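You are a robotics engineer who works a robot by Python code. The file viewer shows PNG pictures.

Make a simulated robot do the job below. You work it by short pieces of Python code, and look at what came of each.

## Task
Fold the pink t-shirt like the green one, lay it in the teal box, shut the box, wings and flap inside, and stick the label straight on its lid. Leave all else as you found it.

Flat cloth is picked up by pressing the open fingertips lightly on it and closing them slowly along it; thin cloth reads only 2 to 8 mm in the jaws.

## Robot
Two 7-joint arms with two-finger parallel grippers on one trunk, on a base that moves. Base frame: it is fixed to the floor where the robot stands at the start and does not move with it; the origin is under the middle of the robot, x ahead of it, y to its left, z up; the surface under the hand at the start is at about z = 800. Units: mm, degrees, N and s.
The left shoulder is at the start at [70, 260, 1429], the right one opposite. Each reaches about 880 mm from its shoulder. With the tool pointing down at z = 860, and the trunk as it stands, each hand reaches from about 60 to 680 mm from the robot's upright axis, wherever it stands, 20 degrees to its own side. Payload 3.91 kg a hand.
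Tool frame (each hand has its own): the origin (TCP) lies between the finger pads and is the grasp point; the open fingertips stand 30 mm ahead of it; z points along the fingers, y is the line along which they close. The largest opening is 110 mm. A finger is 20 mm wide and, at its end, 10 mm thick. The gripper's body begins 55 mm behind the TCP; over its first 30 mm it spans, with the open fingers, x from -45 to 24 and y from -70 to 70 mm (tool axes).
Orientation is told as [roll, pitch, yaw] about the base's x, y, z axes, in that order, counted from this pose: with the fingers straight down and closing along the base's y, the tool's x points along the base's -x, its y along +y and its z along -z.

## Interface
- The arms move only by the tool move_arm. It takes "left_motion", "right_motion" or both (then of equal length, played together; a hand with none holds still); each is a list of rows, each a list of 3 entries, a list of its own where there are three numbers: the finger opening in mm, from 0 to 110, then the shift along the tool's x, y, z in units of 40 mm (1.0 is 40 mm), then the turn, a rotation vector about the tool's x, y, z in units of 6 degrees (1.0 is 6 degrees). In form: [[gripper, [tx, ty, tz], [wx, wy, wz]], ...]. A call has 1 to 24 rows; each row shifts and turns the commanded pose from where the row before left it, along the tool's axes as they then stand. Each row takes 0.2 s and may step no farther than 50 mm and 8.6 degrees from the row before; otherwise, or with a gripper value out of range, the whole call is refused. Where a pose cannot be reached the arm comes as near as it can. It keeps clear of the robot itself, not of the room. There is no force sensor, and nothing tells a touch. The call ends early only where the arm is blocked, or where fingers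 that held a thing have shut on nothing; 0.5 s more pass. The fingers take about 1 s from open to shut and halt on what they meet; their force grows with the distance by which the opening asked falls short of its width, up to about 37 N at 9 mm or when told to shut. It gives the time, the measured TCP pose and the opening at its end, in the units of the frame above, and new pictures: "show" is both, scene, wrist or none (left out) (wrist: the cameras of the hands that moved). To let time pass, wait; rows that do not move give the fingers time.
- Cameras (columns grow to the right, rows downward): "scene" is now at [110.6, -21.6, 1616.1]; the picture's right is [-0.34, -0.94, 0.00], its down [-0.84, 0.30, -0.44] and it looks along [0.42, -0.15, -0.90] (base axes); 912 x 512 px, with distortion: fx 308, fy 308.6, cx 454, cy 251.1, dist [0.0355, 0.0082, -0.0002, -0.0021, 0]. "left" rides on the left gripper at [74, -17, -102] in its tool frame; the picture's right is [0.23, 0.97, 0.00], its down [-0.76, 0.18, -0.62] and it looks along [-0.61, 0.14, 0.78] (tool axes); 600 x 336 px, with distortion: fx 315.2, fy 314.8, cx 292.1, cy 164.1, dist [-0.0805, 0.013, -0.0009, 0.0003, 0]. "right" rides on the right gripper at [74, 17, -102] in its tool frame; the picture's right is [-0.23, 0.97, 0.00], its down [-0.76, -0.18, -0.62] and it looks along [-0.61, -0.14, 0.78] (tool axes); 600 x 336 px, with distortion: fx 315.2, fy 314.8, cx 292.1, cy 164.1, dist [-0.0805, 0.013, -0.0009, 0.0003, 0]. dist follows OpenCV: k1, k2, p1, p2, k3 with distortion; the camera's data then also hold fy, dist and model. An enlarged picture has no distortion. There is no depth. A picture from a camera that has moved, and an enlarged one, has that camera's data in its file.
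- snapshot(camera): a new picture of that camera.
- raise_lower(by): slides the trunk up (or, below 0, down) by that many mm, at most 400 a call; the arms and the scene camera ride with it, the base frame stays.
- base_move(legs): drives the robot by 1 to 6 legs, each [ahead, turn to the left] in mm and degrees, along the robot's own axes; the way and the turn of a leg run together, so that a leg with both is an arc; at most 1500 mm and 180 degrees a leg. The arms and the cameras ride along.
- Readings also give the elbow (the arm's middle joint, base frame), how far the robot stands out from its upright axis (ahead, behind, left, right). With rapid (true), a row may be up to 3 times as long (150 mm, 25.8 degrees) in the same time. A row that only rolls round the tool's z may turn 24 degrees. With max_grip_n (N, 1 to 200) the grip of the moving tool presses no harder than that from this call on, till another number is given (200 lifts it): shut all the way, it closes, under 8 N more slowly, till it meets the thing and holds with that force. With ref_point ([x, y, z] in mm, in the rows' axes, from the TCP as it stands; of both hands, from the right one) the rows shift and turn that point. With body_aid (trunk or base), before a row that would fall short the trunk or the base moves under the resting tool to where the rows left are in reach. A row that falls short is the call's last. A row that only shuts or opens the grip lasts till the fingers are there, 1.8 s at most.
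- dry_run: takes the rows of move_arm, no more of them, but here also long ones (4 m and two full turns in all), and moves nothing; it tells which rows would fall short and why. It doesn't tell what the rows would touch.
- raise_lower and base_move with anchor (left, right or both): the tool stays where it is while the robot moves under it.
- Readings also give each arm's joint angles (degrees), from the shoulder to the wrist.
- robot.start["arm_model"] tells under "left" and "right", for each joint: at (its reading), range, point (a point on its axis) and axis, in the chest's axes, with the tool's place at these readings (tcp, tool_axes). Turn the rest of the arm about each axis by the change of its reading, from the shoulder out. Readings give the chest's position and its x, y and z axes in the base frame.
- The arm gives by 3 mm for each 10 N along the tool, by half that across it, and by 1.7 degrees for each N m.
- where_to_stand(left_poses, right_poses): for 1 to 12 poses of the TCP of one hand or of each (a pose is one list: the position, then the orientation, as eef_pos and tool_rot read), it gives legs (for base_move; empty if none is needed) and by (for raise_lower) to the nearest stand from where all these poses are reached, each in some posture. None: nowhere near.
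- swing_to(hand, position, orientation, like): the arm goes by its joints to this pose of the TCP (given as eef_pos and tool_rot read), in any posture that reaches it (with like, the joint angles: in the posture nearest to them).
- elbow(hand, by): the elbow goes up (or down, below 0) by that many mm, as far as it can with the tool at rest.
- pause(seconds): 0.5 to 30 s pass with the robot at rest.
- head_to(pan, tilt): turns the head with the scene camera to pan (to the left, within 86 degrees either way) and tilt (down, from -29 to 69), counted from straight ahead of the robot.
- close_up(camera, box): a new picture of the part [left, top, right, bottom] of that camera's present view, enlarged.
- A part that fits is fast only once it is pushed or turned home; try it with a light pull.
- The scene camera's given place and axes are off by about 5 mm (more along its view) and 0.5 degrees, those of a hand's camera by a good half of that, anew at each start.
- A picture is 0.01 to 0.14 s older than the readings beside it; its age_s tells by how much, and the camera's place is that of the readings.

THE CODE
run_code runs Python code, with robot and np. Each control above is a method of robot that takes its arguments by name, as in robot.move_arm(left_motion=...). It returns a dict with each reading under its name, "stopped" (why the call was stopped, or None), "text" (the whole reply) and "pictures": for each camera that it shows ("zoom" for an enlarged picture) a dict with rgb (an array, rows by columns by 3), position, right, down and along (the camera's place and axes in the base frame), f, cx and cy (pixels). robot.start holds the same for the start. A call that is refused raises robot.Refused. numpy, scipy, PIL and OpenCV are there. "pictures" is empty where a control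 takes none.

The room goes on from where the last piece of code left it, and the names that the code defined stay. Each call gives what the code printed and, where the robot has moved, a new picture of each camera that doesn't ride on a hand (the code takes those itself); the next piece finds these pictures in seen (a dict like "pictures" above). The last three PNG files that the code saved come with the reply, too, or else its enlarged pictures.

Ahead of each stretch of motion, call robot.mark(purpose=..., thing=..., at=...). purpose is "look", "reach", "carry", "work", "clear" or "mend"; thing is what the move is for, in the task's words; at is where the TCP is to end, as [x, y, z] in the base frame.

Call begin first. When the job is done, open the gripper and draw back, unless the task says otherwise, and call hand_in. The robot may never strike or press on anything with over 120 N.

Request:
begin()

```text
The code runs in /workdir/runs/start0.
time_s: 0.0
left_eef_pos: [596.4, 212.6, 961.8]
left_tool_rot: [0.1, 0.0, 0.1]
left_gripper_width: 109.9
left_joint angles: [30.4, -2.6, -4.8, 71.3, 0.8, -101.8, 4.7]
left_elbow: [288.0, 241.0, 1119.0]
right_eef_pos: [486.5, -286.2, 969.7]
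right_tool_rot: [0.0, 0.0, 0.0]
right_gripper_width: 109.9
right_joint angles: [69.5, 38.2, -96.7, 92.8, -71.0, -16.9, 142.7]
right_elbow: [365.0, -470.0, 1315.0]
trunk travel left (down, up): [-939.0, 1.0]
robot x, y, heading: [-0.5, 0.4, 0.1]
stands out: [640.0, 280.0, 320.0, 540.0]
chest position: [0.3, -0.1, 1429.3]
chest axes: [[1.0, 0.0, -0.0002], [0.0, 1.0, 0.0001], [0.0002, -0.0001, 1.0]]
head pan, tilt: [-19.6, 63.6]
at 0 s; pictures: scene
```

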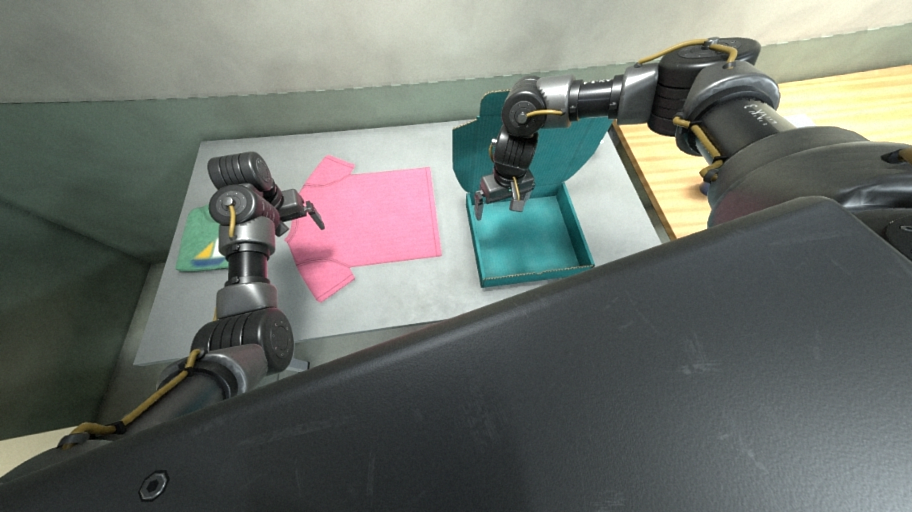

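```python
import cv2, json
from PIL import Image
print(robot.start.keys())
print(robot.start['text'])
print(robot.start['arm_model'])
def save(p,name,scale=1):
    im=Image.fromarray(p['rgb'])
    if scale!=1: im=im.resize((int(im.width*scale),int(im.height*scale)),Image.LANCZOS)
    im.save(name)
r=robot.snapshot(camera='left'); print(r['text']); L0=r['pictures']['left']; save(L0,'l.png',2)
r=robot.snapshot(camera='right'); R0=r['pictures']['right']; save(R0,'r.png',2)
r=robot.close_up(camera='scene',box=[130,60,690,375]); Z=r['pictures']['zoom']; save(Z,'z.png')
print({k:v for k,v in Z.items() if k!='rgb'},Z['rgb'].shape)
print({k:v for k,v in R0.items() if k!='rgb'})
```

```text
dict_keys(['stopped', 'text', 'time_s', 'left_eef_pos', 'left_tool_rot', 'left_gripper_width', 'left_joint angles', 'left_elbow', 'right_eef_pos', 'right_tool_rot', 'right_gripper_width', 'right_joint angles', 'right_elbow', 'trunk travel left (down, up)', 'robot x, y, heading', 'stands out', 'chest position', 'chest axes', 'head pan, tilt', 'pictures', 'arm_model'])
time_s: 0.0
left_eef_pos: [596.4, 212.6, 961.8]
left_tool_rot: [0.1, 0.0, 0.1]
left_gripper_width: 109.9
left_joint angles: [30.4, -2.6, -4.8, 71.3, 0.8, -101.8, 4.7]
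left_elbow: [288.0, 241.0, 1119.0]
right_eef_pos: [486.5, -286.2, 969.7]
right_tool_rot: [0.0, 0.0, 0.0]
right_gripper_width: 109.9
right_joint angles: [69.5, 38.2, -96.7, 92.8, -71.0, -16.9, 142.7]
right_elbow: [365.0, -470.0, 1315.0]
trunk travel left (down, up): [-939.0, 1.0]
robot x, y, heading: [-0.5, 0.4, 0.1]
stands out: [640.0, 280.0, 320.0, 540.0]
chest position: [0.3, -0.1, 1429.3]
chest axes: [[1.0, 0.0, -0.0002], [0.0, 1.0, 0.0001], [0.0002, -0.0001, 1.0]]
head pan, tilt: [-19.6, 63.6]
{'left': {'at': [30.42, -2.55, -4.77, 71.27, 0.8, -101.76, 4.71], 'range': [[-66.0, 170.0], [-23.0, 147.0], [-147.0, 147.0], [2.0, 144.0], [-84.0, 84.0], [-115.0, 115.0], [-172.0, 172.0]], 'point': [[69.7, 187.9, 0.1], [69.7, 260.3, 0.1], [127.2, 255.2, -97.7], [287.8, 240.8, -310.1], [520.3, 218.8, -293.0], [595.9, 212.6, -277.2], [596.0, 212.7, -332.2]], 'axis': [[0.0, -1.0, 0.0001], [0.8622, 0.0001, 0.5065], [-0.506, 0.0447, 0.8614], [-0.0941, -0.9956, -0.0037], [-0.2038, 0.0157, 0.9789], [-0.0806, -0.9967, -0.0008], [-0.0008, -0.0008, 1.0]], 'slides': [False, False, False, False, False, False, False], 'tcp': [596.1, 212.8, -467.2], 'tool_axes': [[-1.0, -0.0015, -0.0008], [-0.0015, 1.0, 0.0008], [0.0008, 0.0008, -1.0]]}, 'right': {'at': [69.49, 38.21, -96.7, 92.84, -71.0, -16.94, 142.74], 'range': [[-66.0, 170.0], [-23.0, 147.0], [-147.0, 147.0], [2.0, 144.0], [-84.0, 84.0], [-115.0, 115.0], [-172.0, 172.0]], 'point': [[69.7, -187.6, 0.1], [69.7, -260.0, 0.1], [153.3, -330.2, -31.1], [364.8, -469.9, -114.1], [503.9, -299.8, -195.1], [486.0, -286.1, -269.3], [486.0, -286.1, -324.3]], 'axis': [[0.0, -1.0, 0.0001], [-0.3502, -0.0001, -0.9367], [0.736, -0.6185, -0.2751], [0.4154, 0.0918, 0.905], [0.7616, -0.5791, -0.2909], [0.6056, 0.7958, 0.001], [0.001, 0.0005, -1.0]], 'slides':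 [False, False, False, False, False, False, False], 'tcp': [486.2, -286.0, -459.3], 'tool_axes': [[-1.0, 0.0002, -0.001], [0.0002, 1.0, 0.0005], [0.001, 0.0005, -1.0]]}}
taken
{'position': array([ 110.6,  -21.6, 1616.1]), 'right': array([-0.336 , -0.9419,  0.    ]), 'down': array([-0.8435,  0.3009, -0.4448]), 'along': array([ 0.419 , -0.1494, -0.8956]), 'f': 509.5, 'cx': 519.2, 'cy': 310.5, 'age_s': 0.109} (514, 912, 3)
{'position': array([ 413.4, -270.2, 1071.9]), 'right': array([2.273e-01, 9.738e-01, 9.000e-04]), 'down': array([ 0.7617, -0.1783,  0.623 ]), 'along': array([ 0.6068, -0.141 , -0.7823]), 'f': 315.2, 'cx': 292.1, 'cy': 164.1, 'fy': 314.8, 'dist': array([-0.0805,  0.013 , -0.0009,  0.0003,  0.    ]), 'model': 'radial', 'age_s': 0.105}
at 0 s; pictures: l.png, r.png, z.png
```

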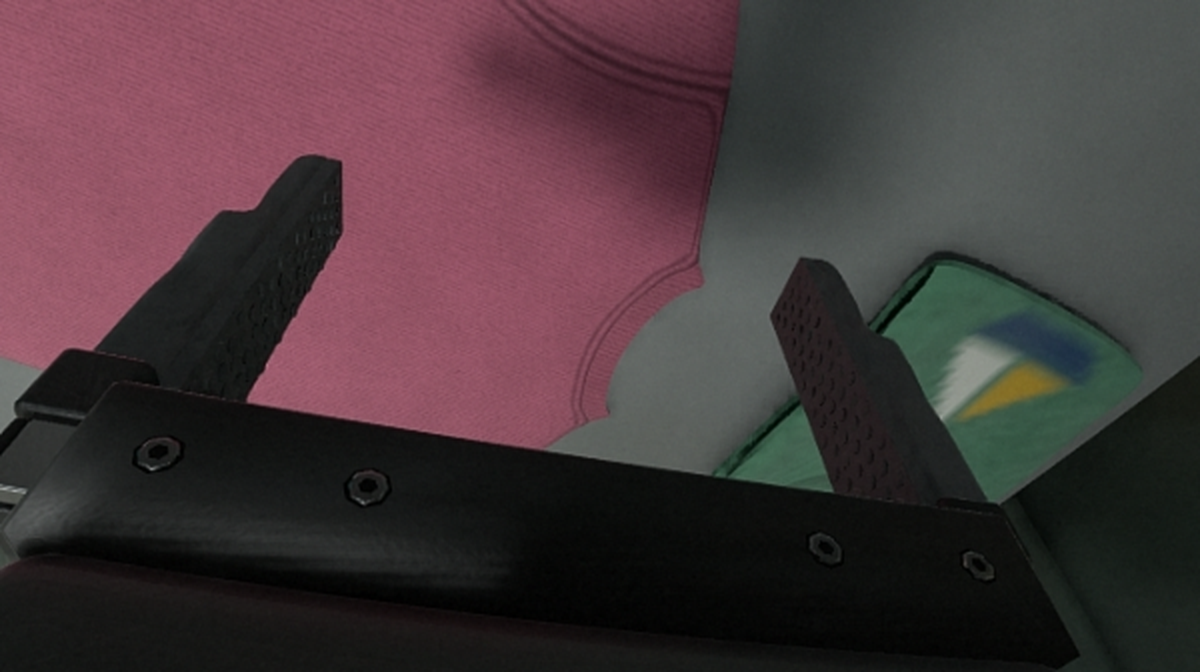

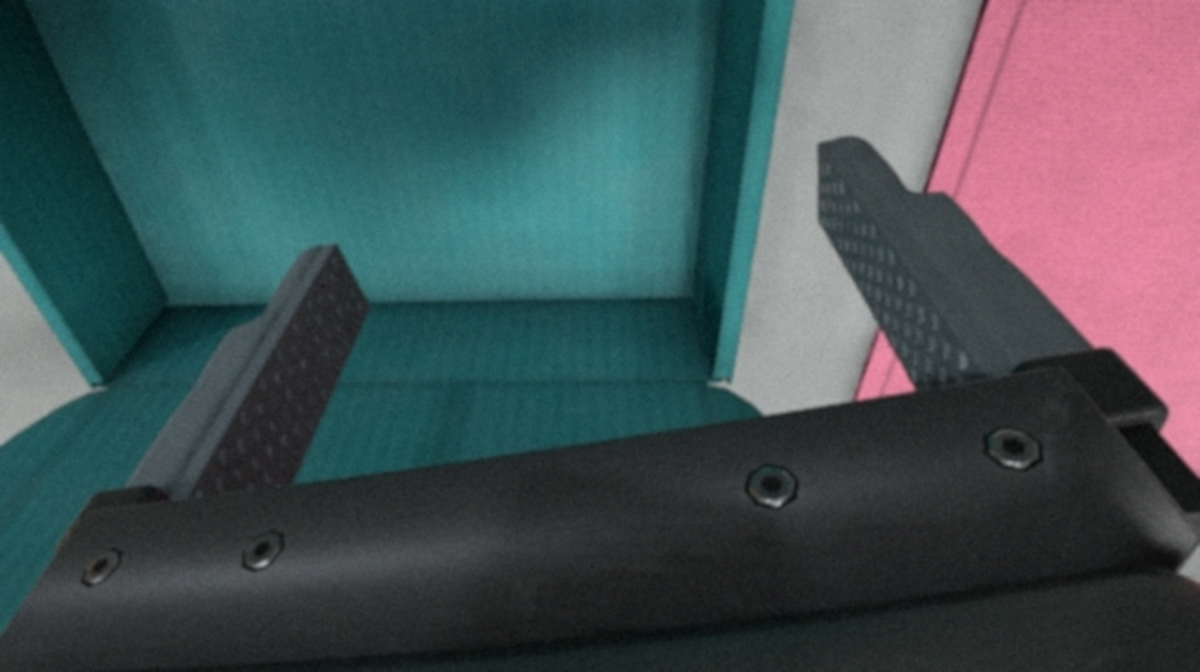

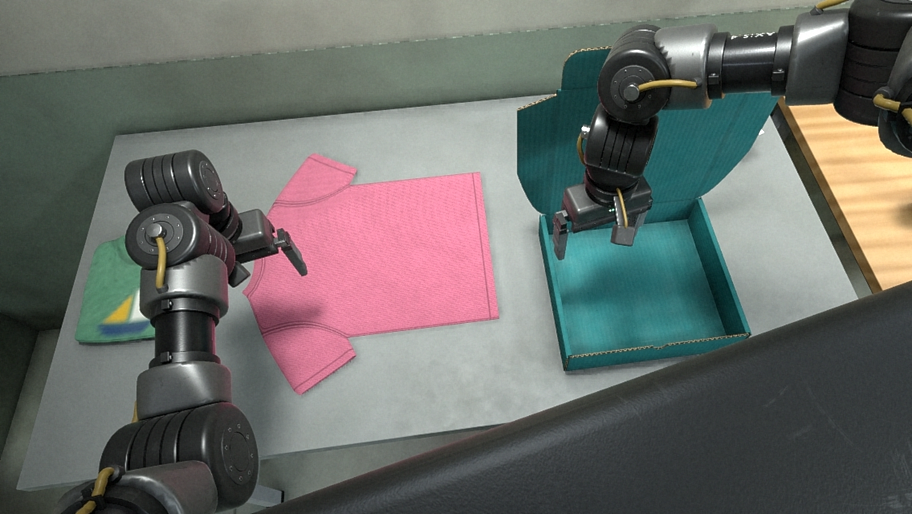

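```python
from scipy.spatial.transform import Rotation as Rot
np.set_printoptions(precision=1,suppress=True,linewidth=160)
def camK(p):
    return np.array([[p['f'],0,p['cx']],[0,p.get('fy',p['f']),p['cy']],[0,0,1.]]), np.array(p.get('dist',np.zeros(5)),float)
def camR(p):
    M=np.array([p['right'],p['down'],p['along']],float)
    return M
def proj(p,P):
    P=np.asarray(P,float); sh=P.shape[:-1]
    Q=(P.reshape(-1,3)-p['position'])@camR(p).T
    K,d=camK(p)
    x=Q[:,0]/Q[:,2]; y=Q[:,1]/Q[:,2]; r2=x*x+y*y
    g=1+d[0]*r2+d[1]*r2*r2+d[4]*r2**3
    xd=x*g+2*d[2]*x*y+d[3]*(r2+2*x*x); yd=y*g+d[2]*(r2+2*y*y)+2*d[3]*x*y
    uv=np.stack([K[0,0]*xd+K[0,2],K[1,1]*yd+K[1,2]],-1)
    uv[Q[:,2]<=0]=-1e4
    return uv.reshape(sh+(2,))
def ray(p,uv):
    K,d=camK(p)
    n=cv2.undistortPointsIter(np.array([[uv]],float),K,d,None,None,(3,50,1e-9))[0,0]
    v=np.array([n[0],n[1],1])@camR(p); return v/np.linalg.norm(v)
def hit(p,uv,z=800):
    v=ray(p,uv); o=np.array(p['position'],float); return o+v*(z-o[2])/v[2]
def tri(*obs):
    A=np.zeros((3,3));b=np.zeros(3)
    for p,uv in obs:
        v=ray(p,uv);M=np.eye(3)-np.outer(v,v);A+=M;b+=M@p['position']
    X=np.linalg.solve(A,b)
    return X,[round(float(np.linalg.norm(np.cross(X-p['position'],ray(p,uv)))),1) for p,uv in obs]
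def ortho(p,xr,yr,z=800,s=1.0,grid=50,name=None):
    xs=np.arange(xr[1],xr[0],-1/s); ys=np.arange(yr[1],yr[0],-1/s)
    X,Y=np.meshgrid(xs,ys,indexing='ij')
    uv=proj(p,np.stack([X,Y,np.full_like(X,z)],-1)).astype(np.float32)
    im=cv2.remap(p['rgb'],uv[...,0],uv[...,1],cv2.INTER_CUBIC)
    raw=im.copy()
    if grid:
        ov=im.copy()
        for x in range(int(np.ceil(xr[0]/grid))*grid,int(xr[1]),grid):
            v=int(round((xr[1]-x)*s)); cv2.line(ov,(0,v),(im.shape[1],v),(255,255,0),1)
        for y in range(int(np.ceil(yr[0]/grid))*grid,int(yr[1]),grid):
            u=int(round((yr[1]-y)*s)); cv2.line(ov,(u,0),(u,im.shape[0]),(255,255,0),1)
        im=cv2.addWeighted(ov,0.3,im,0.7,0)
        for x in range(int(np.ceil(xr[0]/grid))*grid,int(xr[1]),grid):
            v=int(round((xr[1]-x)*s)); cv2.putText(im,str(x),(2,v-2),0,0.4,(255,255,255),1)
        for y in range(int(np.ceil(yr[0]/grid))*grid,int(yr[1]),grid):
            u=int(round((yr[1]-y)*s)); cv2.putText(im,str(y),(u+2,12),0,0.4,(255,255,255),1)
    if name: Image.fromarray(im).save(name)
    return raw
def zoom(cam,box,name=None,scale=1):
    p=robot.close_up(camera=cam,box=box)['pictures']['zoom']
    if name: save(p,name,scale)
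    return p
ortho(Z,(200,900),(-700,700),800,1.0,50,'o.png')
Z1=zoom('scene',[430,60,680,300],'z1.png')
Z2=zoom('scene',[160,180,310,290],'z2.png')
```

```text
at 0 s; pictures: o.png, z1.png, z2.png
```

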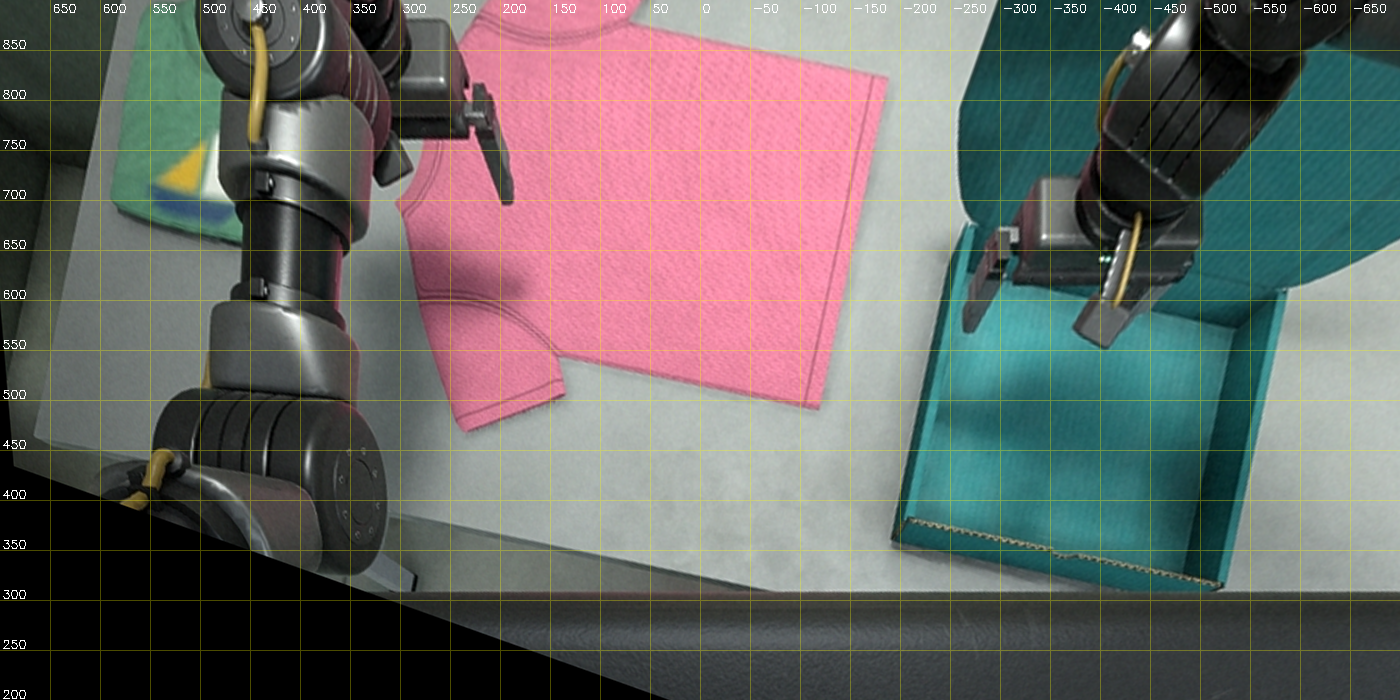

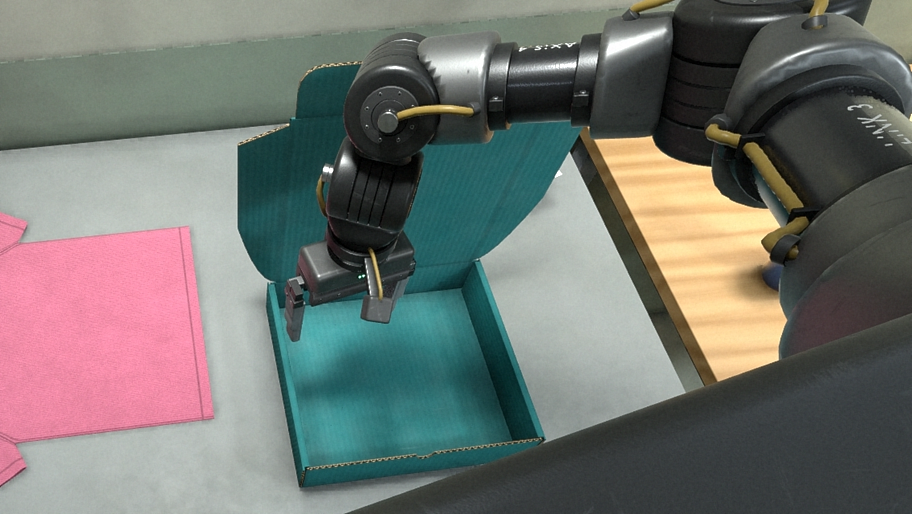

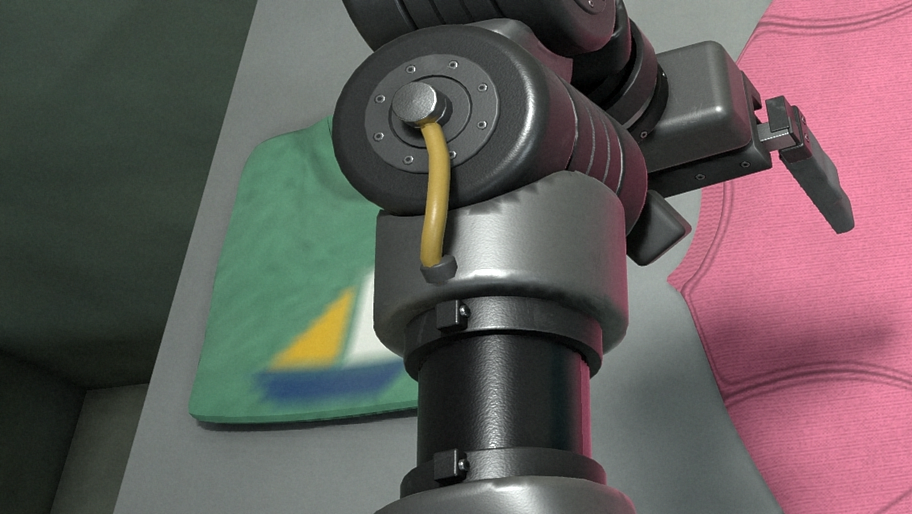

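```python
ZL=zoom('left',[340,100,600,260],'zl.png')
Z3=zoom('scene',[540,100,660,200],'z3.png')
a=ortho(Z,(250,1200),(-800,700),800,0.9,50,'o.png')
```

```text
at 0 s; pictures: zl.png, z3.png, o.png
```

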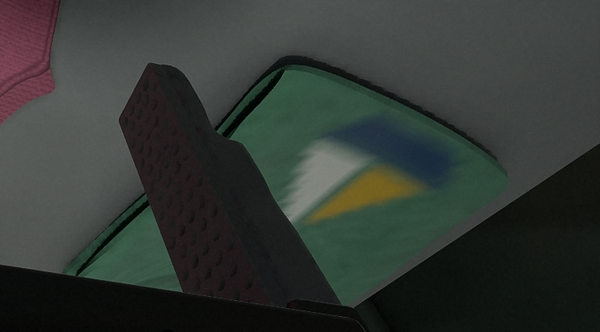

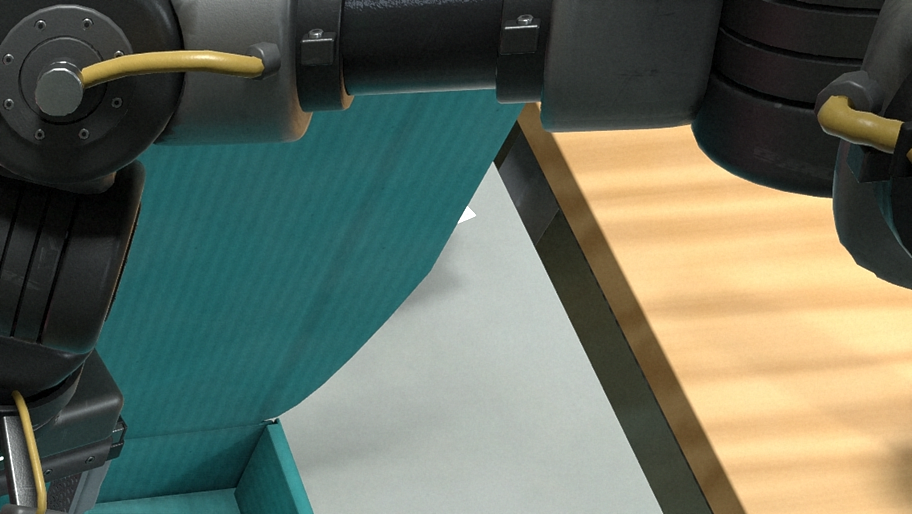

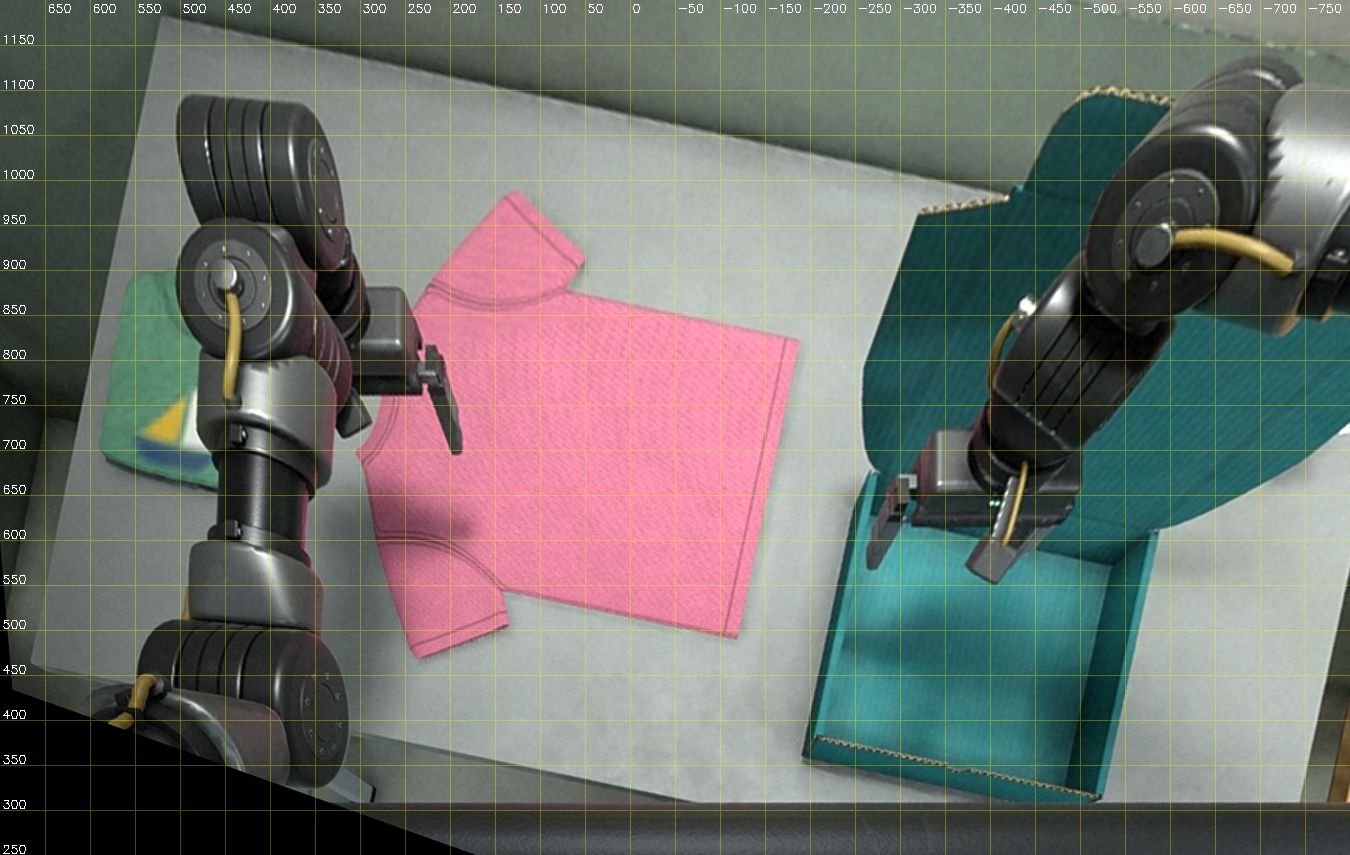

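```python
# table height from two cameras: collar corner & shoulder seam
Zc=zoom('scene',[255,190,375,300],'zc.png')
th=np.radians(-11.4)
U=np.array([np.cos(th),np.sin(th),0]);V=np.array([-np.sin(th),np.cos(th),0]);W=np.array([0,0,1.])
def T2B(u,v=None,z=None):
    if v is None: u,v,z=u
    return U*u+V*v+W*z
def B2T(P):
    P=np.asarray(P,float); return np.stack([P@U,P@V,P[...,2]],-1)
def pose(u,v,z,r=0,p=0,y=0): return list(T2B(u,v,z))+[r,p,y-11.4]
for uu in (700,760,800,840,880,935):
  for pit in (0,-30):
    r=robot.where_to_stand(left_poses=[pose(uu,290,830,0,pit)],right_poses=[pose(min(uu,830),0,830,0,pit)])
    print(uu,pit,r['text'])
```

```text
700 0 legs: [[0.0, -18.4], [237.2, 0.0], [0.0, 18.4]]
by: -100.0
700 -30 legs: [[150.0, 0.0]]
by: -100.0
760 0 legs: [[0.0, -18.4], [237.2, 0.0], [0.0, 18.4]]
by: -200.0
760 -30 legs: [[150.0, 0.0]]
by: -200.0
800 0 legs: [[0.0, -18.4], [237.2, 0.0], [0.0, 18.4]]
by: -300.0
800 -30 legs: [[0.0, -26.6], [167.7, 0.0], [0.0, 26.6]]
by: -300.0
840 0 legs: [[0.0, -26.6], [335.4, 0.0], [0.0, 26.6]]
by: -200.0
840 -30 legs: [[0.0, -18.4], [237.2, 0.0], [0.0, 18.4]]
by: -200.0
880 0 legs: [[300.0, 0.0], [0.0, -15.0]]
by: -300.0
880 -30 legs: [[0.0, -18.4], [237.2, 0.0], [0.0, 18.4]]
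by: -300.0
935 0 legs: [[0.0, -14.0], [309.2, 0.0], [0.0, -1.0]]
by: -300.0
935 -30 legs: [[300.0, 0.0]]
by: -300.0
at 0 s; pictures: scene, zc.png
```

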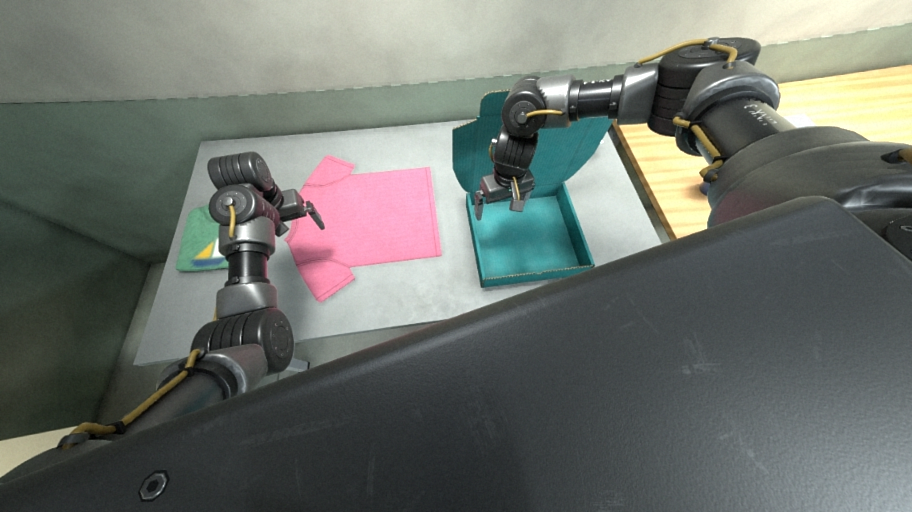

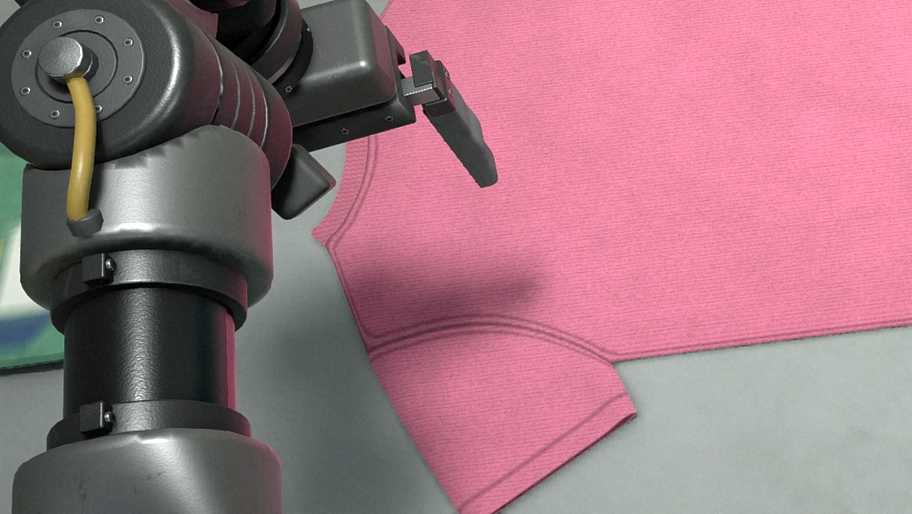

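```python
def legs_end(legs):
    x=y=h=0
    for a,t in legs:
        x+=a*np.cos(np.radians(h+t/2)); y+=a*np.sin(np.radians(h+t/2)); h+=t
    return B2T([x,y,0])[:2],h
for uu in (950,1000,1050,1100,1150,1200,1300,1500):
    r=robot.where_to_stand(left_poses=[pose(uu,100,900,0,0)])
    print(uu,r['text'].replace('\n',' '), legs_end(r['legs']) if r.get('legs') else None)
print(tri((Zc,(312,234)),(L0,(704/2-.25,283/2-.25))))
print(tri((Zc,(370,356)),(L0,(729/2-.25,82/2-.25))))
print(hit(Zc,(312,234)),hit(L0,(704/2-.25,283/2-.25)))
print(tri((Z1,(302,306)),(R0,(693/2,297/2))),tri((Z1,(461,288)),(R0,(167/2,305/2))))
print(tri((Z1,(269,283)),(R0,(728/2,381/2))),tri((Z1,(478,259)),(R0,(93/2,385/2))))
```

```text
950 legs: [[0.0, -36.9], [375.0, 0.0], [0.0, 21.9]] by: -200.0 (array([ 338.5, -161.4]), -15.0)
1000 legs: [[0.0, -14.0], [309.2, 0.0], [0.0, -16.0]] by: -300.0 (array([308.9, -14. ]), -30.0)
1050 legs: [[0.0, -33.7], [270.4, 0.0], [0.0, -26.3]] by: -300.0 (array([ 250.2, -102.6]), -60.0)
1100 legs: [[0.0, -33.7], [270.4, 0.0], [0.0, -26.3]] by: -300.0 (array([ 250.2, -102.6]), -60.0)
1150 legs: None by: None None
1200 legs: None by: None None
1300 legs: None by: None None
1500 legs: None by: None None
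(array([623. , 260.9, 902.1]), [3.2, 3.2])
(array([580.1, 267. , 829.1]), [2.9, 2.9])
[696.3 305.1 800. ] [685.8 296.5 800. ]
(array([ 553. , -263.8,  895.7]), [6.4, 6.4]) (array([ 545.7, -512.9,  831.8]), [5.9, 5.9])
(array([ 637.9, -251.1,  849.4]), [3.2, 3.2]) (array([ 554. , -530. ,  878.2]), [7.1, 7.1])
at 0 s; pictures: scene
```

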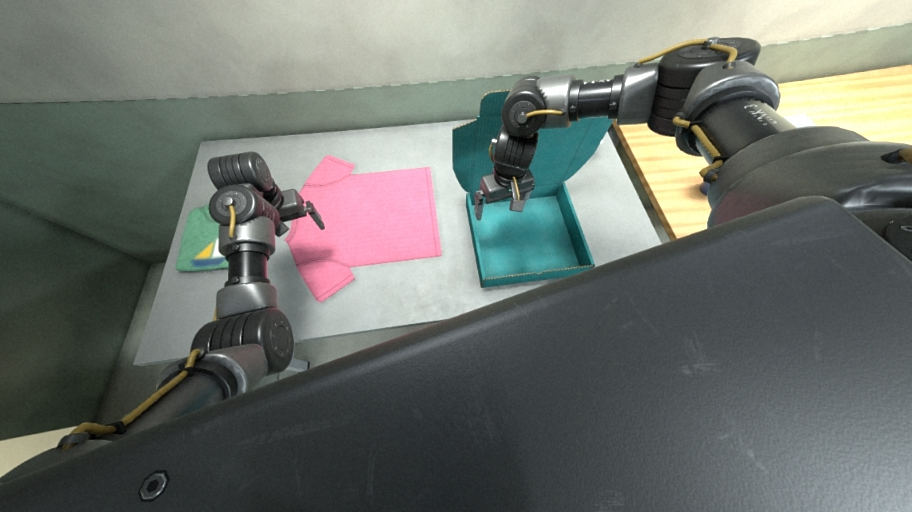

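```python
import time
S0=robot.start['pictures']['scene']
for n,uv,z in [('floor corner',(151,263),0),('left wall foot',(105,400),0),('beige',(70,430),750),('beige2',(0,441),750),('foot',(307,366),20),('foot2',(290,366),20),('tbl FL',(134,363),800),('tbl BL',(201,141),800),('tbl R',(661,244),800),('tbl R2',(609,133),800),('tbl F',(440,320),800),('tbl B',(450,121),800),('label',(601,145),850)]:
    print(n,B2T(hit(S0,uv,z)))
for n,uv in [('hemN',(499,319)),('hemF',(479,172)),('pitN',(349,337)),('pitF',(352,185)),('slvN1',(300,394)),('slvN2',(356,355)),('slvF1',(314,153)),('slvF2',(358,171)),('collarN',(243,293)),('g1',(75,340)),('g2',(97,244))]:
    print(n,B2T(hit(Z,uv,802)))
R_DOWN=np.diag([-1.,1,-1])
def rpy2R(rpy): return Rot.from_euler('xyz',rpy,degrees=True).as_matrix()@R_DOWN
def R2rpy(R): return Rot.from_matrix(R@R_DOWN.T).as_euler('xyz',degrees=True)
TH=-11.4
def RT(roll=0,pitch=0,yaw=0): return rpy2R([roll,pitch,yaw+TH])
last=dict(robot.start)
AM=robot.start['arm_model']
def fk(hand,q,chest=None,axes=None):
    m=AM[hand]; T=np.eye(4); pts=[]
    for i in range(7):
        p=np.array(m['point'][i]);a=np.array(m['axis'][i]);a=a/np.linalg.norm(a)
        pts.append((T@np.r_[p,1])[:3])
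        R=Rot.from_rotvec(a*np.radians(q[i]-m['at'][i])).as_matrix()
        M=np.eye(4);M[:3,:3]=R;M[:3,3]=p-R@p;T=T@M
    tcp=(T@np.r_[m['tcp'],1])[:3]; Rt=T[:3,:3]@np.array(m['tool_axes']).T
    pts=np.array(pts+[tcp])
    if chest is None: chest=np.array(last['chest position']);axes=np.array(last['chest axes'])
    return pts@axes+chest, axes.T@Rt
print(fk('right',last['right_joint angles']))
```

```text
floor corner [1073.4 1548.8    0. ]
left wall foot [ 393.6 1538.5    0. ]
beige [211.9 872.7 750. ]
beige2 [218. 998. 750.]
foot [387.7 675.9  20. ]
foot2 [400.4 755.1  20. ]
tbl FL [327.2 744.1 800. ]
tbl BL [1057.4  744.5  800. ]
tbl R [ 449.3 -665.7  800. ]
tbl R2 [ 902.  -677.3  800. ]
tbl F [317.2   8.7 800. ]
tbl B [1048.3 -120.   800. ]
label [ 806.2 -591.2  850. ]
hemN [501.4 -19.4 802. ]
hemF [840.4 -20.8 802. ]
pitN [504.3 243.2 802. ]
pitF [843.5 238.5 802. ]
slvN1 [412.4 322.8 802. ]
slvN2 [468.8 231.2 802. ]
slvF1 [941.6 317.8 802. ]
slvF2 [878.8 226.2 802. ]
collarN [619.8 433.9 802. ]
g1 [566.7 713.5 802. ]
g2 [768.4 719.8 802. ]
(array([[  70. , -187.7, 1429.4],
       [  70. , -260.1, 1429.4],
       [ 153.6, -330.3, 1398.1],
       [ 365.1, -469.9, 1315.1],
       [ 504.3, -299.9, 1234.1],
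       [ 486.4, -286.2, 1159.9],
       [ 486.4, -286.2, 1104.9],
       [ 486.5, -286.1,  969.9]]), array([[-1., -0.,  0.],
       [-0.,  1.,  0.],
       [-0.,  0., -1.]]))
at 0 s; pictures: none, as the robot has not moved
```

```python
from scipy.interpolate import CubicSpline, PchipInterpolator
from scipy.spatial.transform import Slerp
cmd={}; grip={'left':110.,'right':110.}
def meas(h,r=None):
    r=r or last
    return np.array(r[h+'_eef_pos'],float), rpy2R(r[h+'_tool_rot'])
def sync(hs=('left','right')):
    for h in hs: cmd[h]=meas(h)
sync()
def upd(r):
    for k,v in r.items():
        if k not in('pictures',): last[k]=v
    return r
def status():
    for h in('left','right'):
        p,R=meas(h); e=R2rpy(Rot.from_euler('z',-TH,degrees=True).as_matrix()@R)
        print(h,'T',B2T(p),'rpy',e,'w',last[h+'_gripper_width'],'err',B2T(p-cmd[h][0]),'q',np.array(last[h+'_joint angles']),'elb',B2T(np.array(last[h+'_elbow'])))
    b=last['robot x, y, heading']; print('base',B2T([b[0],b[1],0])[:2],round(b[2]-TH,1),'chest z',last['chest position'][2],'t',last['time_s'],'stopped',last['stopped'])
def torows(start,poses):
    p,R=start; rows=[]
    for (p2,R2,g) in poses:
        t=R.T@(p2-p)/40; w=np.degrees(Rot.from_matrix(R.T@R2).as_rotvec())/6
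        rows.append([float(np.clip(g,0,110)),[float(x) for x in t],[float(x) for x in w]]); p,R=p2,R2
    return rows
def ease(n,a=0.25):
    # trapezoid speed profile
    t=(np.arange(n)+.5)/n; v=np.minimum(1,np.minimum(t,1-t)/a+0.15) if a>0 else np.ones(n)
    s=np.cumsum(v); return s/s[-1]
def path(h,wps,n,a=0.25,start=None,g0=None,knots=None):
    # wps: list of (pos_base, R or None, grip or None); smooth path from commanded pose
    p0,R0=start or cmd[h]; P=[p0];Rs=[R0];G=[grip[h] if g0 is None else g0]
    for w in wps:
        P.append(np.array(w[0],float) if w[0] is not None else P[-1]); Rs.append(w[1] if len(w)>1 and w[1] is not None else Rs[-1]); G.append(w[2] if len(w)>2 and w[2] is not None else G[-1])
    P=np.array(P)
    if knots is None:
        d=[max(np.linalg.norm(P[i+1]-P[i]),5*np.degrees(Rot.from_matrix(Rs[i].T@Rs[i+1]).magnitude()),1) for i in range(len(P)-1)]
        k=np.r_[0,np.cumsum(d)];k/=k[-1]
    else: k=np.r_[0,knots]
    s=np.clip(ease(n,a),0,1)
    PT=PchipInterpolator(k,B2T(P))(s); pp=[T2B(x) for x in PT]
    rr=Slerp(k,Rot.from_matrix(np.array(Rs)))(s).as_matrix(); gg=np.interp(s,k,G)
    return [(pp[i],rr[i],gg[i]) for i in range(n)]
def go(left=None,right=None,dry=False,quiet=False,**kw):
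    P={'left':left,'right':right}; P={h:list(v) for h,v in P.items() if v}
    n=max(len(v) for v in P.values())
    for h in P: P[h]+= [P[h][-1]]*(n-len(P[h]))
    if dry:
        idx=np.unique(np.round(np.linspace(0,n-1,min(n,24))).astype(int))
        r=robot.dry_run(**{h+'_motion':torows(cmd[h],[P[h][i] for i in idx]) for h in P})
        mx={h:(round(max(np.linalg.norm(x[1])*40 for x in torows(cmd[h],P[h])),1),round(max(np.linalg.norm(x[2])*6 for x in torows(cmd[h],P[h])),1)) for h in P}
        print('DRY',mx,r['text']); return r
    for i in range(0,n,24):
        r=upd(robot.move_arm(**{h+'_motion':torows(cmd[h],P[h][i:i+24]) for h in P},**kw))
        for h in P: e=P[h][i:i+24][-1]; cmd[h]=(e[0],e[1]); grip[h]=e[2]
        if r['stopped']:
            print('STOPPED',r['stopped']); print(r['text']); sync(P.keys()); break
    if not quiet: status()
    return r
def snap(c,name=None,scale=2):
    p=robot.snapshot(camera=c)['pictures'][c]
    if name: save(p,name,scale)
    return p
def mark(purpose,thing,at): robot.mark(purpose=purpose,thing=thing,at=[float(x) for x in at])
Lp=path('left',[(np.array([235,145,1020.]),rpy2R([0,-15,15]),50)],14)
Rp=path('right',[(np.array([298,-140,1020.]),rpy2R([0,-15,0]),45)],14)
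r=go(Lp,Rp,dry=True); print(r.keys())
```

```text
DRY {'left': (np.float64(32.4), np.float64(1.8)), 'right': (np.float64(21.3), np.float64(1.3))} right hand would fall short: row 7, 8, 9, 10, 11, 12, 13, 14 (row 7: joint 5, 7 at its end (1 is at the shoulder); short by 7.0 mm and 0.0 degrees; another posture of the arm reaches the last pose; with body_aid the robot looks for a place from which the rows are in reach)
dict_keys(['stopped', 'text', 'right hand would fall short', 'pictures'])
at 0 s; pictures: scene
```

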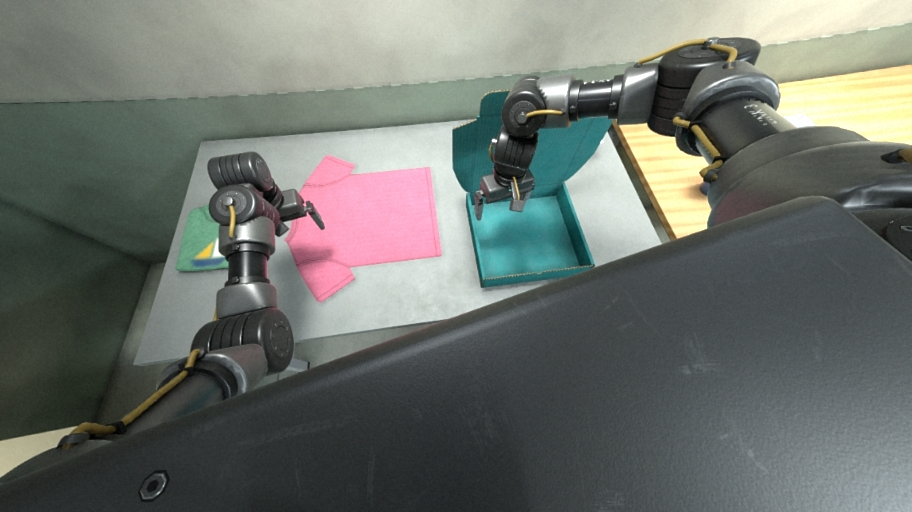

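```python
from scipy.optimize import least_squares
RNG=np.array(AM['left']['range'])
_M={h:(np.array(AM[h]['point']),np.array(AM[h]['axis'])/np.linalg.norm(AM[h]['axis'],axis=1)[:,None],np.array(AM[h]['at']),np.array(AM[h]['tcp']),np.array(AM[h]['tool_axes']).T) for h in('left','right')}
def rod(a,t):
    K=np.array([[0,-a[2],a[1]],[a[2],0,-a[0]],[-a[1],a[0],0]]);return np.eye(3)+np.sin(t)*K+(1-np.cos(t))*K@K
def fkc(h,q):
    P,A,q0,tcp,Rt=_M[h];R=np.eye(3);t=np.zeros(3);pts=[];ax=[]
    for i in range(7):
        pts.append(R@P[i]+t);ax.append(R@A[i]);Ri=rod(A[i],np.radians(q[i]-q0[i]));t=t+R@(P[i]-Ri@P[i]);R=R@Ri
    pts.append(R@tcp+t)
    return np.array(pts),R@Rt,np.array(ax)
def ikc(h,p,R,q,fix=None,it=80,bias=0.0):
    q=np.array(q,float)
    for k in range(it):
        pts,Rc,ax=fkc(h,q)
        e=np.r_[p-pts[-1],200*Rot.from_matrix(R@Rc.T).as_rotvec()]
        J=np.vstack([np.cross(ax,pts[-1]-pts[:7]).T,200*ax.T])
        if fix is not None: J[:,fix]=0
        if np.linalg.norm(e)<0.3 and (bias==0 or k>10): break
        for _ in range(3):
            Ji=J.T@np.linalg.inv(J@J.T+100*np.eye(6)); dq=Ji@e
            if bias:
                mid=RNG.mean(1);hw=(RNG[:,1]-RNG[:,0])/2; dq+=(np.eye(7)-Ji@J)@(-bias*((q-mid)/hw)**5)*(k<10)
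            bad=((q<=RNG[:,0]+1e-6)&(dq<0))|((q>=RNG[:,1]-1e-6)&(dq>0))
            if not bad.any(): break
            J[:,bad]=0
        m=np.abs(dq).max()
        if m>0.3: dq*=0.3/m
        q=np.clip(q+np.degrees(dq),RNG[:,0],RNG[:,1])
    return q,np.linalg.norm(e)
def family(h,p,R,seed=None,show=True):
    out=[]
    for j3 in range(-140,141,15):
        for s in ([30,20,j3,80,0,-70,0],[30,20,j3,80,0,70,0],[60,40,j3,90,0,0,150],[60,40,j3,90,0,0,-150]):
            q,e=ikc(h,p,R,s,fix=2)
            if e<1 and not any(np.abs(q-o).max()<3 for o in out):
                out.append(q)
                if show: print(np.round(q),'elbow',np.round(fkc(h,q)[0][3]),'margin',round(np.minimum(q-RNG[:,0],RNG[:,1]-q).min()))
    return out
for nm,p,R in [('pre',[298,-140,1020-1429],rpy2R([0,-15,0])),('grasp',[298,-140,830-1329],rpy2R([0,-15,0])),('end',[420,-140,840-1329],rpy2R([0,25,0])),('far',[505,-140,830-1329],rpy2R([0,10,0]))]:
    print(nm); family('right',np.array(p,float),R)
```

```text
pre
[  62.   18. -140.  139.   82. -108.   58.] elbow [ 381. -358. -194.] margin 2
[  88.   -9. -140.  139.  -69.  -46. -123.] elbow [ 439. -181.  -37.] margin 5
[  53.   25. -125.  139.   68. -110.   57.] elbow [ 340. -397. -228.] margin 5
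[  43.   29. -110.  138.   55. -111.   55.] elbow [ 296. -420. -260.] margin 4
[  32.   31.  -95.  138.   43. -112.   53.] elbow [ 249. -428. -289.] margin 3
[  21.   30.  -80.  138.   32. -112.   52.] elbow [ 200. -424. -316.] margin 3
[  11.   27.  -65.  138.   20. -113.   50.] elbow [ 149. -408. -341.] margin 2
[   1.   21.  -50.  138.    6. -113.   47.] elbow [  97. -375. -361.] margin 2
[  -8.   12.  -35.  138.   -9. -113.   45.] elbow [  46. -323. -374.] margin 2
[ -14.   -0.  -20.  138.  -26. -112.   42.] elbow [   5. -249. -374.] margin 3
[ -18.  -15.   -5.  138.  -45. -111.   39.] elbow [ -13. -162. -357.] margin 4
grasp
[  74.    0. -140.  123.  -64.  -52. -145.] elbow [ 426. -242. -129.] margin 7
[  65.    9. -125.  122.  -80.  -55. -149.] elbow [ 404. -295. -177.] margin 4
[  32.   27. -110.  122.   76.  -98.   32.] elbow [ 249. -403. -303.] margin 8
[ 23.  29. -95. 123.  59. -96.  36.] elbow [ 202. -418. -319.] margin 19
[ 13.  30. -80. 124.  41. -95.  40.] elbow [ 155. -421. -333.] margin 20
[  5.  28. -65. 124.  22. -95.  46.] elbow [ 110. -412. -345.] margin 20
[ -3.  24. -50. 124.   2. -94.  52.] elbow [  68. -390. -357.] margin 20
[-10.  17. -35. 124. -21. -95.  59.] elbow [  31. -351. -366.] margin 20
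[-14.   7. -20. 124. -46. -96.  66.] elbow [   6. -294. -373.] margin 19
[-16.  -5.  -5. 123. -71. -97.  72.] elbow [  -2. -223. -371.] margin 13
end
[  84.    5. -140.   82.  -44.   25.  169.] elbow [ 444. -273.  -60.] margin 3
[  78.   10. -125.   79.  -60.   19.  161.] elbow [ 435. -299.  -94.] margin 11
[  71.   13. -110.   76.  -73.   10.  154.] elbow [ 422. -314. -130.] margin 11
far
[  84.    4. -140.   74.  -42.   16.  165.] elbow [ 444. -266.  -61.] margin 7
[  79.    8. -125.   71.  -56.   10.  156.] elbow [ 437. -289.  -92.] margin 16
[  72.   11. -110.   67.  -67.    1.  148.] elbow [ 426. -303. -124.] margin 17
[ 66.  12. -95.  64. -77.  -9. 141.] elbow [ 413. -309. -154.] margin 7
[  28.   -1.  -35.   71.   56. -114.  -24.] elbow [ 269. -234. -322.] margin 1
[  23.   -4.  -20.   77.   21. -111.   -0.] elbow [ 242. -221. -336.] margin 4
[  21.   -9.   -5.   78.  -14. -110.   22.] elbow [ 235. -199. -336.] margin 5
[  24.  -13.   10.   73.  -48. -113.   44.] elbow [ 249. -177. -324.] margin 2
at 0 s; pictures: none, as the robot has not moved
```

```python
def follow(h,q,poses,bias=0.03):
    out=[]
    for p,R in poses:
        q,e=ikc(h,np.array(p,float),R,q,bias=bias); out.append((q,e))
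    return out
ch=np.array([0,0,1429.3])
pre_r=np.array([325,-140,945.]); Rr=rpy2R([0,-30,0])
fam=family('right',pre_r-ch,Rr)
q0=np.array(last['right_joint angles'])
q1=[q for q in fam if abs(q[2]+50)<1][0]
for s in np.linspace(0,1,9):
    pts,R,_=fkc('right',q0+(q1-q0)*s); print(round(s,2),B2T(pts[-1]+ch),B2T(pts[5]+ch),R[:,2].round(2))
for q,e in follow('right',q1,[(np.array(p)-ch,rpy2R([0,a,0])) for p,a in [((353,-140,830),-30),((415,-140,900),-12),((480,-140,845),8)]]): print(np.round(q),round(e,1))
Lp=path('left',[(np.array([255,145,945.]),rpy2R([0,-30,0]),50)],14)
go(Lp,dry=True)
ql=np.array(last['left_joint angles'])
for q,e in follow('left',ql,[(np.array(p)-ch,rpy2R([0,a,0])) for p,a in [((400,180,945),-15),((255,145,945),-30),((280,145,830),-30),((415,145,940),-12),((560,145,845),8)]]): print(np.round(q),round(e,1))
```

```text
[  56.   22. -140.  124.   52.  -92.   84.] elbow [ 354. -381. -221.] margin 7
[  49.   29. -125.  125.   30.  -91.   90.] elbow [ 319. -419. -239.] margin 19
[  41.   33. -110.  125.   10.  -91.   96.] elbow [ 282. -440. -258.] margin 19
[ 33.  34. -95. 125.  -8. -91. 102.] elbow [ 246. -448. -279.] margin 19
[ 24.  34. -80. 125. -27. -91. 109.] elbow [ 210. -444. -301.] margin 19
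[ 15.  30. -65. 125. -46. -92. 114.] elbow [ 173. -427. -325.] margin 19
[  7.  25. -50. 124. -66. -93. 120.] elbow [ 136. -396. -348.] margin 18
[-18.  -8. -35. 123.  79. -59. -57.] elbow [ -23. -190. -362.] margin 5
[-25. -21. -20. 124.  60. -57. -61.] elbow [ -49. -112. -329.] margin 2
0.0 [ 533.3 -184.2  970. ] [ 533.1 -184.4 1160. ] [ 0.  0. -1.]
0.12 [ 505.1 -150.1  945.9] [ 494.5 -158.  1135.4] [ 0.1  0.  -1. ]
0.25 [ 476.4 -118.2  929.5] [ 454.7 -135.7 1117.4] [ 0.1  0.1 -1. ]
0.38 [448.5 -90.5 920.5] [ 415.4 -117.8 1105.5] [ 0.2  0.1 -1. ]
0.5 [422.9 -68.9 918.1] [ 377.6 -104.2 1099.2] [ 0.3  0.1 -0.9]
0.62 [400.2 -55.1 920.9] [ 342.2  -95.  1097.4] [ 0.3  0.1 -0.9]
0.75 [380.5 -50.7 927.3] [ 309.7  -89.9 1099.2] [ 0.4  0.1 -0.9]
0.88 [363.1 -56.5 935.8] [ 280.1  -88.9 1103.6] [ 0.5  0.1 -0.9]
1.0 [346.3 -73.  945.1] [ 253.3  -91.7 1109.7] [ 0.5 -0.  -0.9]
[  56.   14. -134.  100.  -29.  -70.  161.] 0.0
[  60.   21. -105.  100.  -65.  -44.  164.] 0.0
[  59.   10. -102.   57.  -64.  -10.  137.] 0.0
DRY {'left': (np.float64(30.4), np.float64(2.6))} every row is in reach
[ -4.   8. -22. 116.   1. -96.  22.] 0.0
[ 19.  32. -83. 130. -46. -99. 129.] 0.0
[  51.   13. -136.  106.  -33.  -80.  168.] 0.0
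[ 58.  23. -94. 106. -79. -45. 170.] 0.0
[  61.   -9. -134.   16.  -55.   30.  133.] 0.3
at 0 s; pictures: scene
```

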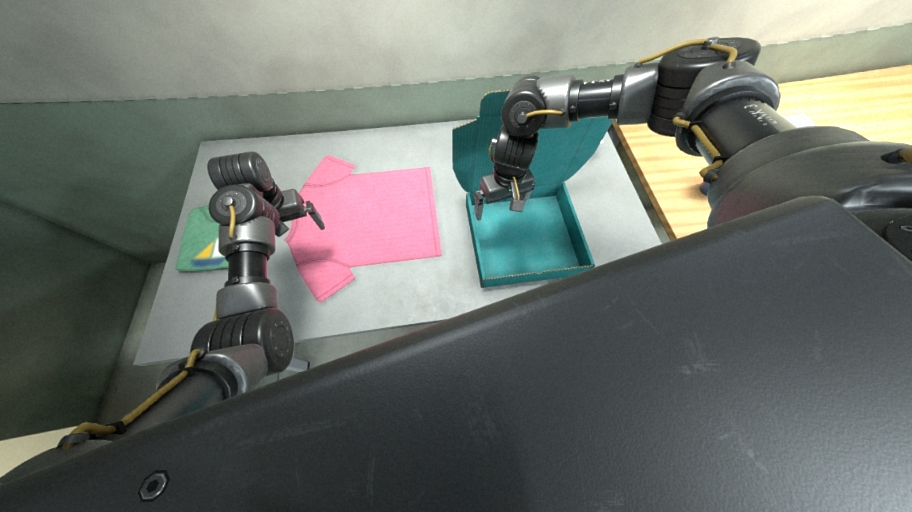

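```python
def P_(p,rpy,g=50): return (np.array(p,float),rpy2R(rpy),g)
def dry(left=None,right=None):
    r=robot.dry_run(**{h+'_motion':torows(cmd[h],P) for h,P in(('left',left),('right',right)) if P}); print(r['text']); return r
for a0,a1 in((-30,8),(-20,10),(0,25)):
  Rr=[P_((325,-140,945),(0,a0,0)),P_((353,-140,830),(0,a0,0)),P_((375,-140,880),(0,a0*.75+a1*.25,0)),P_((415,-140,900),(0,(a0+a1)/2,0)),P_((450,-140,880),(0,a0*.25+a1*.75,0)),P_((480,-140,845),(0,a1,0))]
  Ll=[P_((255,145,945),(0,a0,0)),P_((280,145,830),(0,a0,0)),P_((340,145,900),(0,a0*.75+a1*.25,0)),P_((415,145,940),(0,(a0+a1)/2,0)),P_((490,145,900),(0,a0*.25+a1*.75,0)),P_((560,145,845),(0,a1,0))]
  print(a0,a1);dry(Ll,Rr)
```

```text
-30 8
right hand would fall short: row 1, 2 (row 1: joint 5, 7 at its end (1 is at the shoulder); short by 84.0 mm and 12.0 degrees; another posture of the arm reaches the last pose; with body_aid the robot looks for a place from which the rows are in reach)
-20 10
right hand would fall short: row 1, 2 (row 1: joint 5, 7 at its end (1 is at the shoulder); short by 79.0 mm and 7.0 degrees; another posture of the arm reaches the last pose; with body_aid the robot looks for a place from which the rows are in reach)
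0 25
left hand would fall short: row 1, 2, 3, 4, 5, 6 (row 1: the arm would meet the robot's body; short by 244.0 mm and 0.0 degrees; the last pose is in reach with the trunk moved by -150.0 mm; with body_aid the robot looks for a place from which the rows are in reach)
right hand would fall short: row 1 (row 1: joint 5, 7 at its end (1 is at the shoulder); short by 53.0 mm and 0.0 degrees; another posture of the arm reaches the last pose; with body_aid the robot looks for a place from which the rows are in reach)
at 0 s; pictures: scene
```

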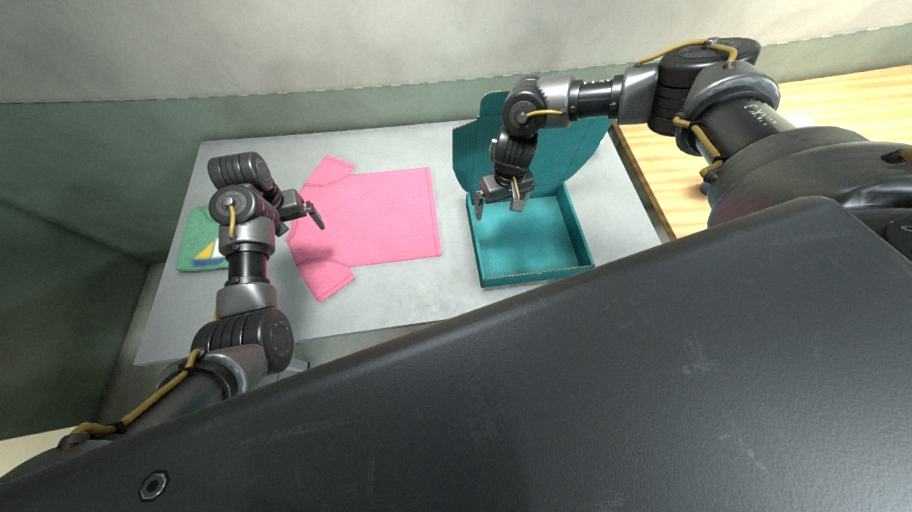

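```python
mark('reach','pink t-shirt',[270,145,960])
Lp=path('left',[(np.array([270,145,960.]),rpy2R([0,-28,0]),50)],12)
r=go(Lp)
ql=np.array(last['left_joint angles'])
q1,e=ikc('right',np.array([335,-140,975.])-np.array(last['chest position']),rpy2R([0,-28,0]),ql); print(q1,e)
q0=np.array(last['right_joint angles'])
for s in np.linspace(0,1,9):
    pts,R,_=fkc('right',q0+(q1-q0)*s); print(round(s,2),B2T(pts[-1]+ch),B2T(pts[5]+ch),R[:,2].round(2))
```

```text
left T [235.9 196.  959.6] rpy [ -0.3 -27.9  11.7] w 48.8 err [-0.1  0.5 -0.4] q [ 11.6  33.  -69.7 132.2 -38.3 -97.6 111.4] elb [  56.7  462.3 1105. ]
right T [ 533.7 -184.4  969.4] rpy [ 0.   0.  11.4] w 109.9 err [ 0.2  0.  -0.3] q [ 69.5  38.2 -96.7  92.8 -71.  -16.9 142.7] elb [ 450.7 -388.6 1315. ]
base [-0.6  0.3] 11.5 chest z 1429.2 t 3.1 stopped None
[  8.4  29.3 -56.9 129.1 -21.9 -94.7  83.4] 0.03153406342243008
0.0 [ 533.3 -184.2  970. ] [ 533.1 -184.4 1160. ] [ 0.  0. -1.]
0.12 [ 511.1 -135.5  946.3] [ 494.2 -155.9 1134.4] [ 0.1  0.1 -1. ]
0.25 [487.  -91.7 934.4] [ 454.1 -131.4 1117.3] [ 0.2  0.2 -1. ]
0.38 [463.2 -56.7 932.9] [ 414.6 -111.4 1108.3] [ 0.3  0.2 -0.9]
0.5 [441.4 -33.5 938.8] [ 377.4  -96.3 1106.4] [ 0.4  0.3 -0.9]
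0.62 [421.5 -23.6 948.6] [ 343.8  -86.3 1110.3] [ 0.5  0.2 -0.8]
0.75 [402.3 -27.5 959.1] [ 314.4  -81.7 1118.7] [ 0.5  0.2 -0.8]
0.88 [381.3 -44.  968.2] [ 289.3  -82.5 1130. ] [ 0.5  0.1 -0.8]
1.0 [355.7 -70.9 975.1] [ 268.3  -88.6 1142.8] [ 0.5  0.  -0.9]
at 3 s; pictures: scene
```

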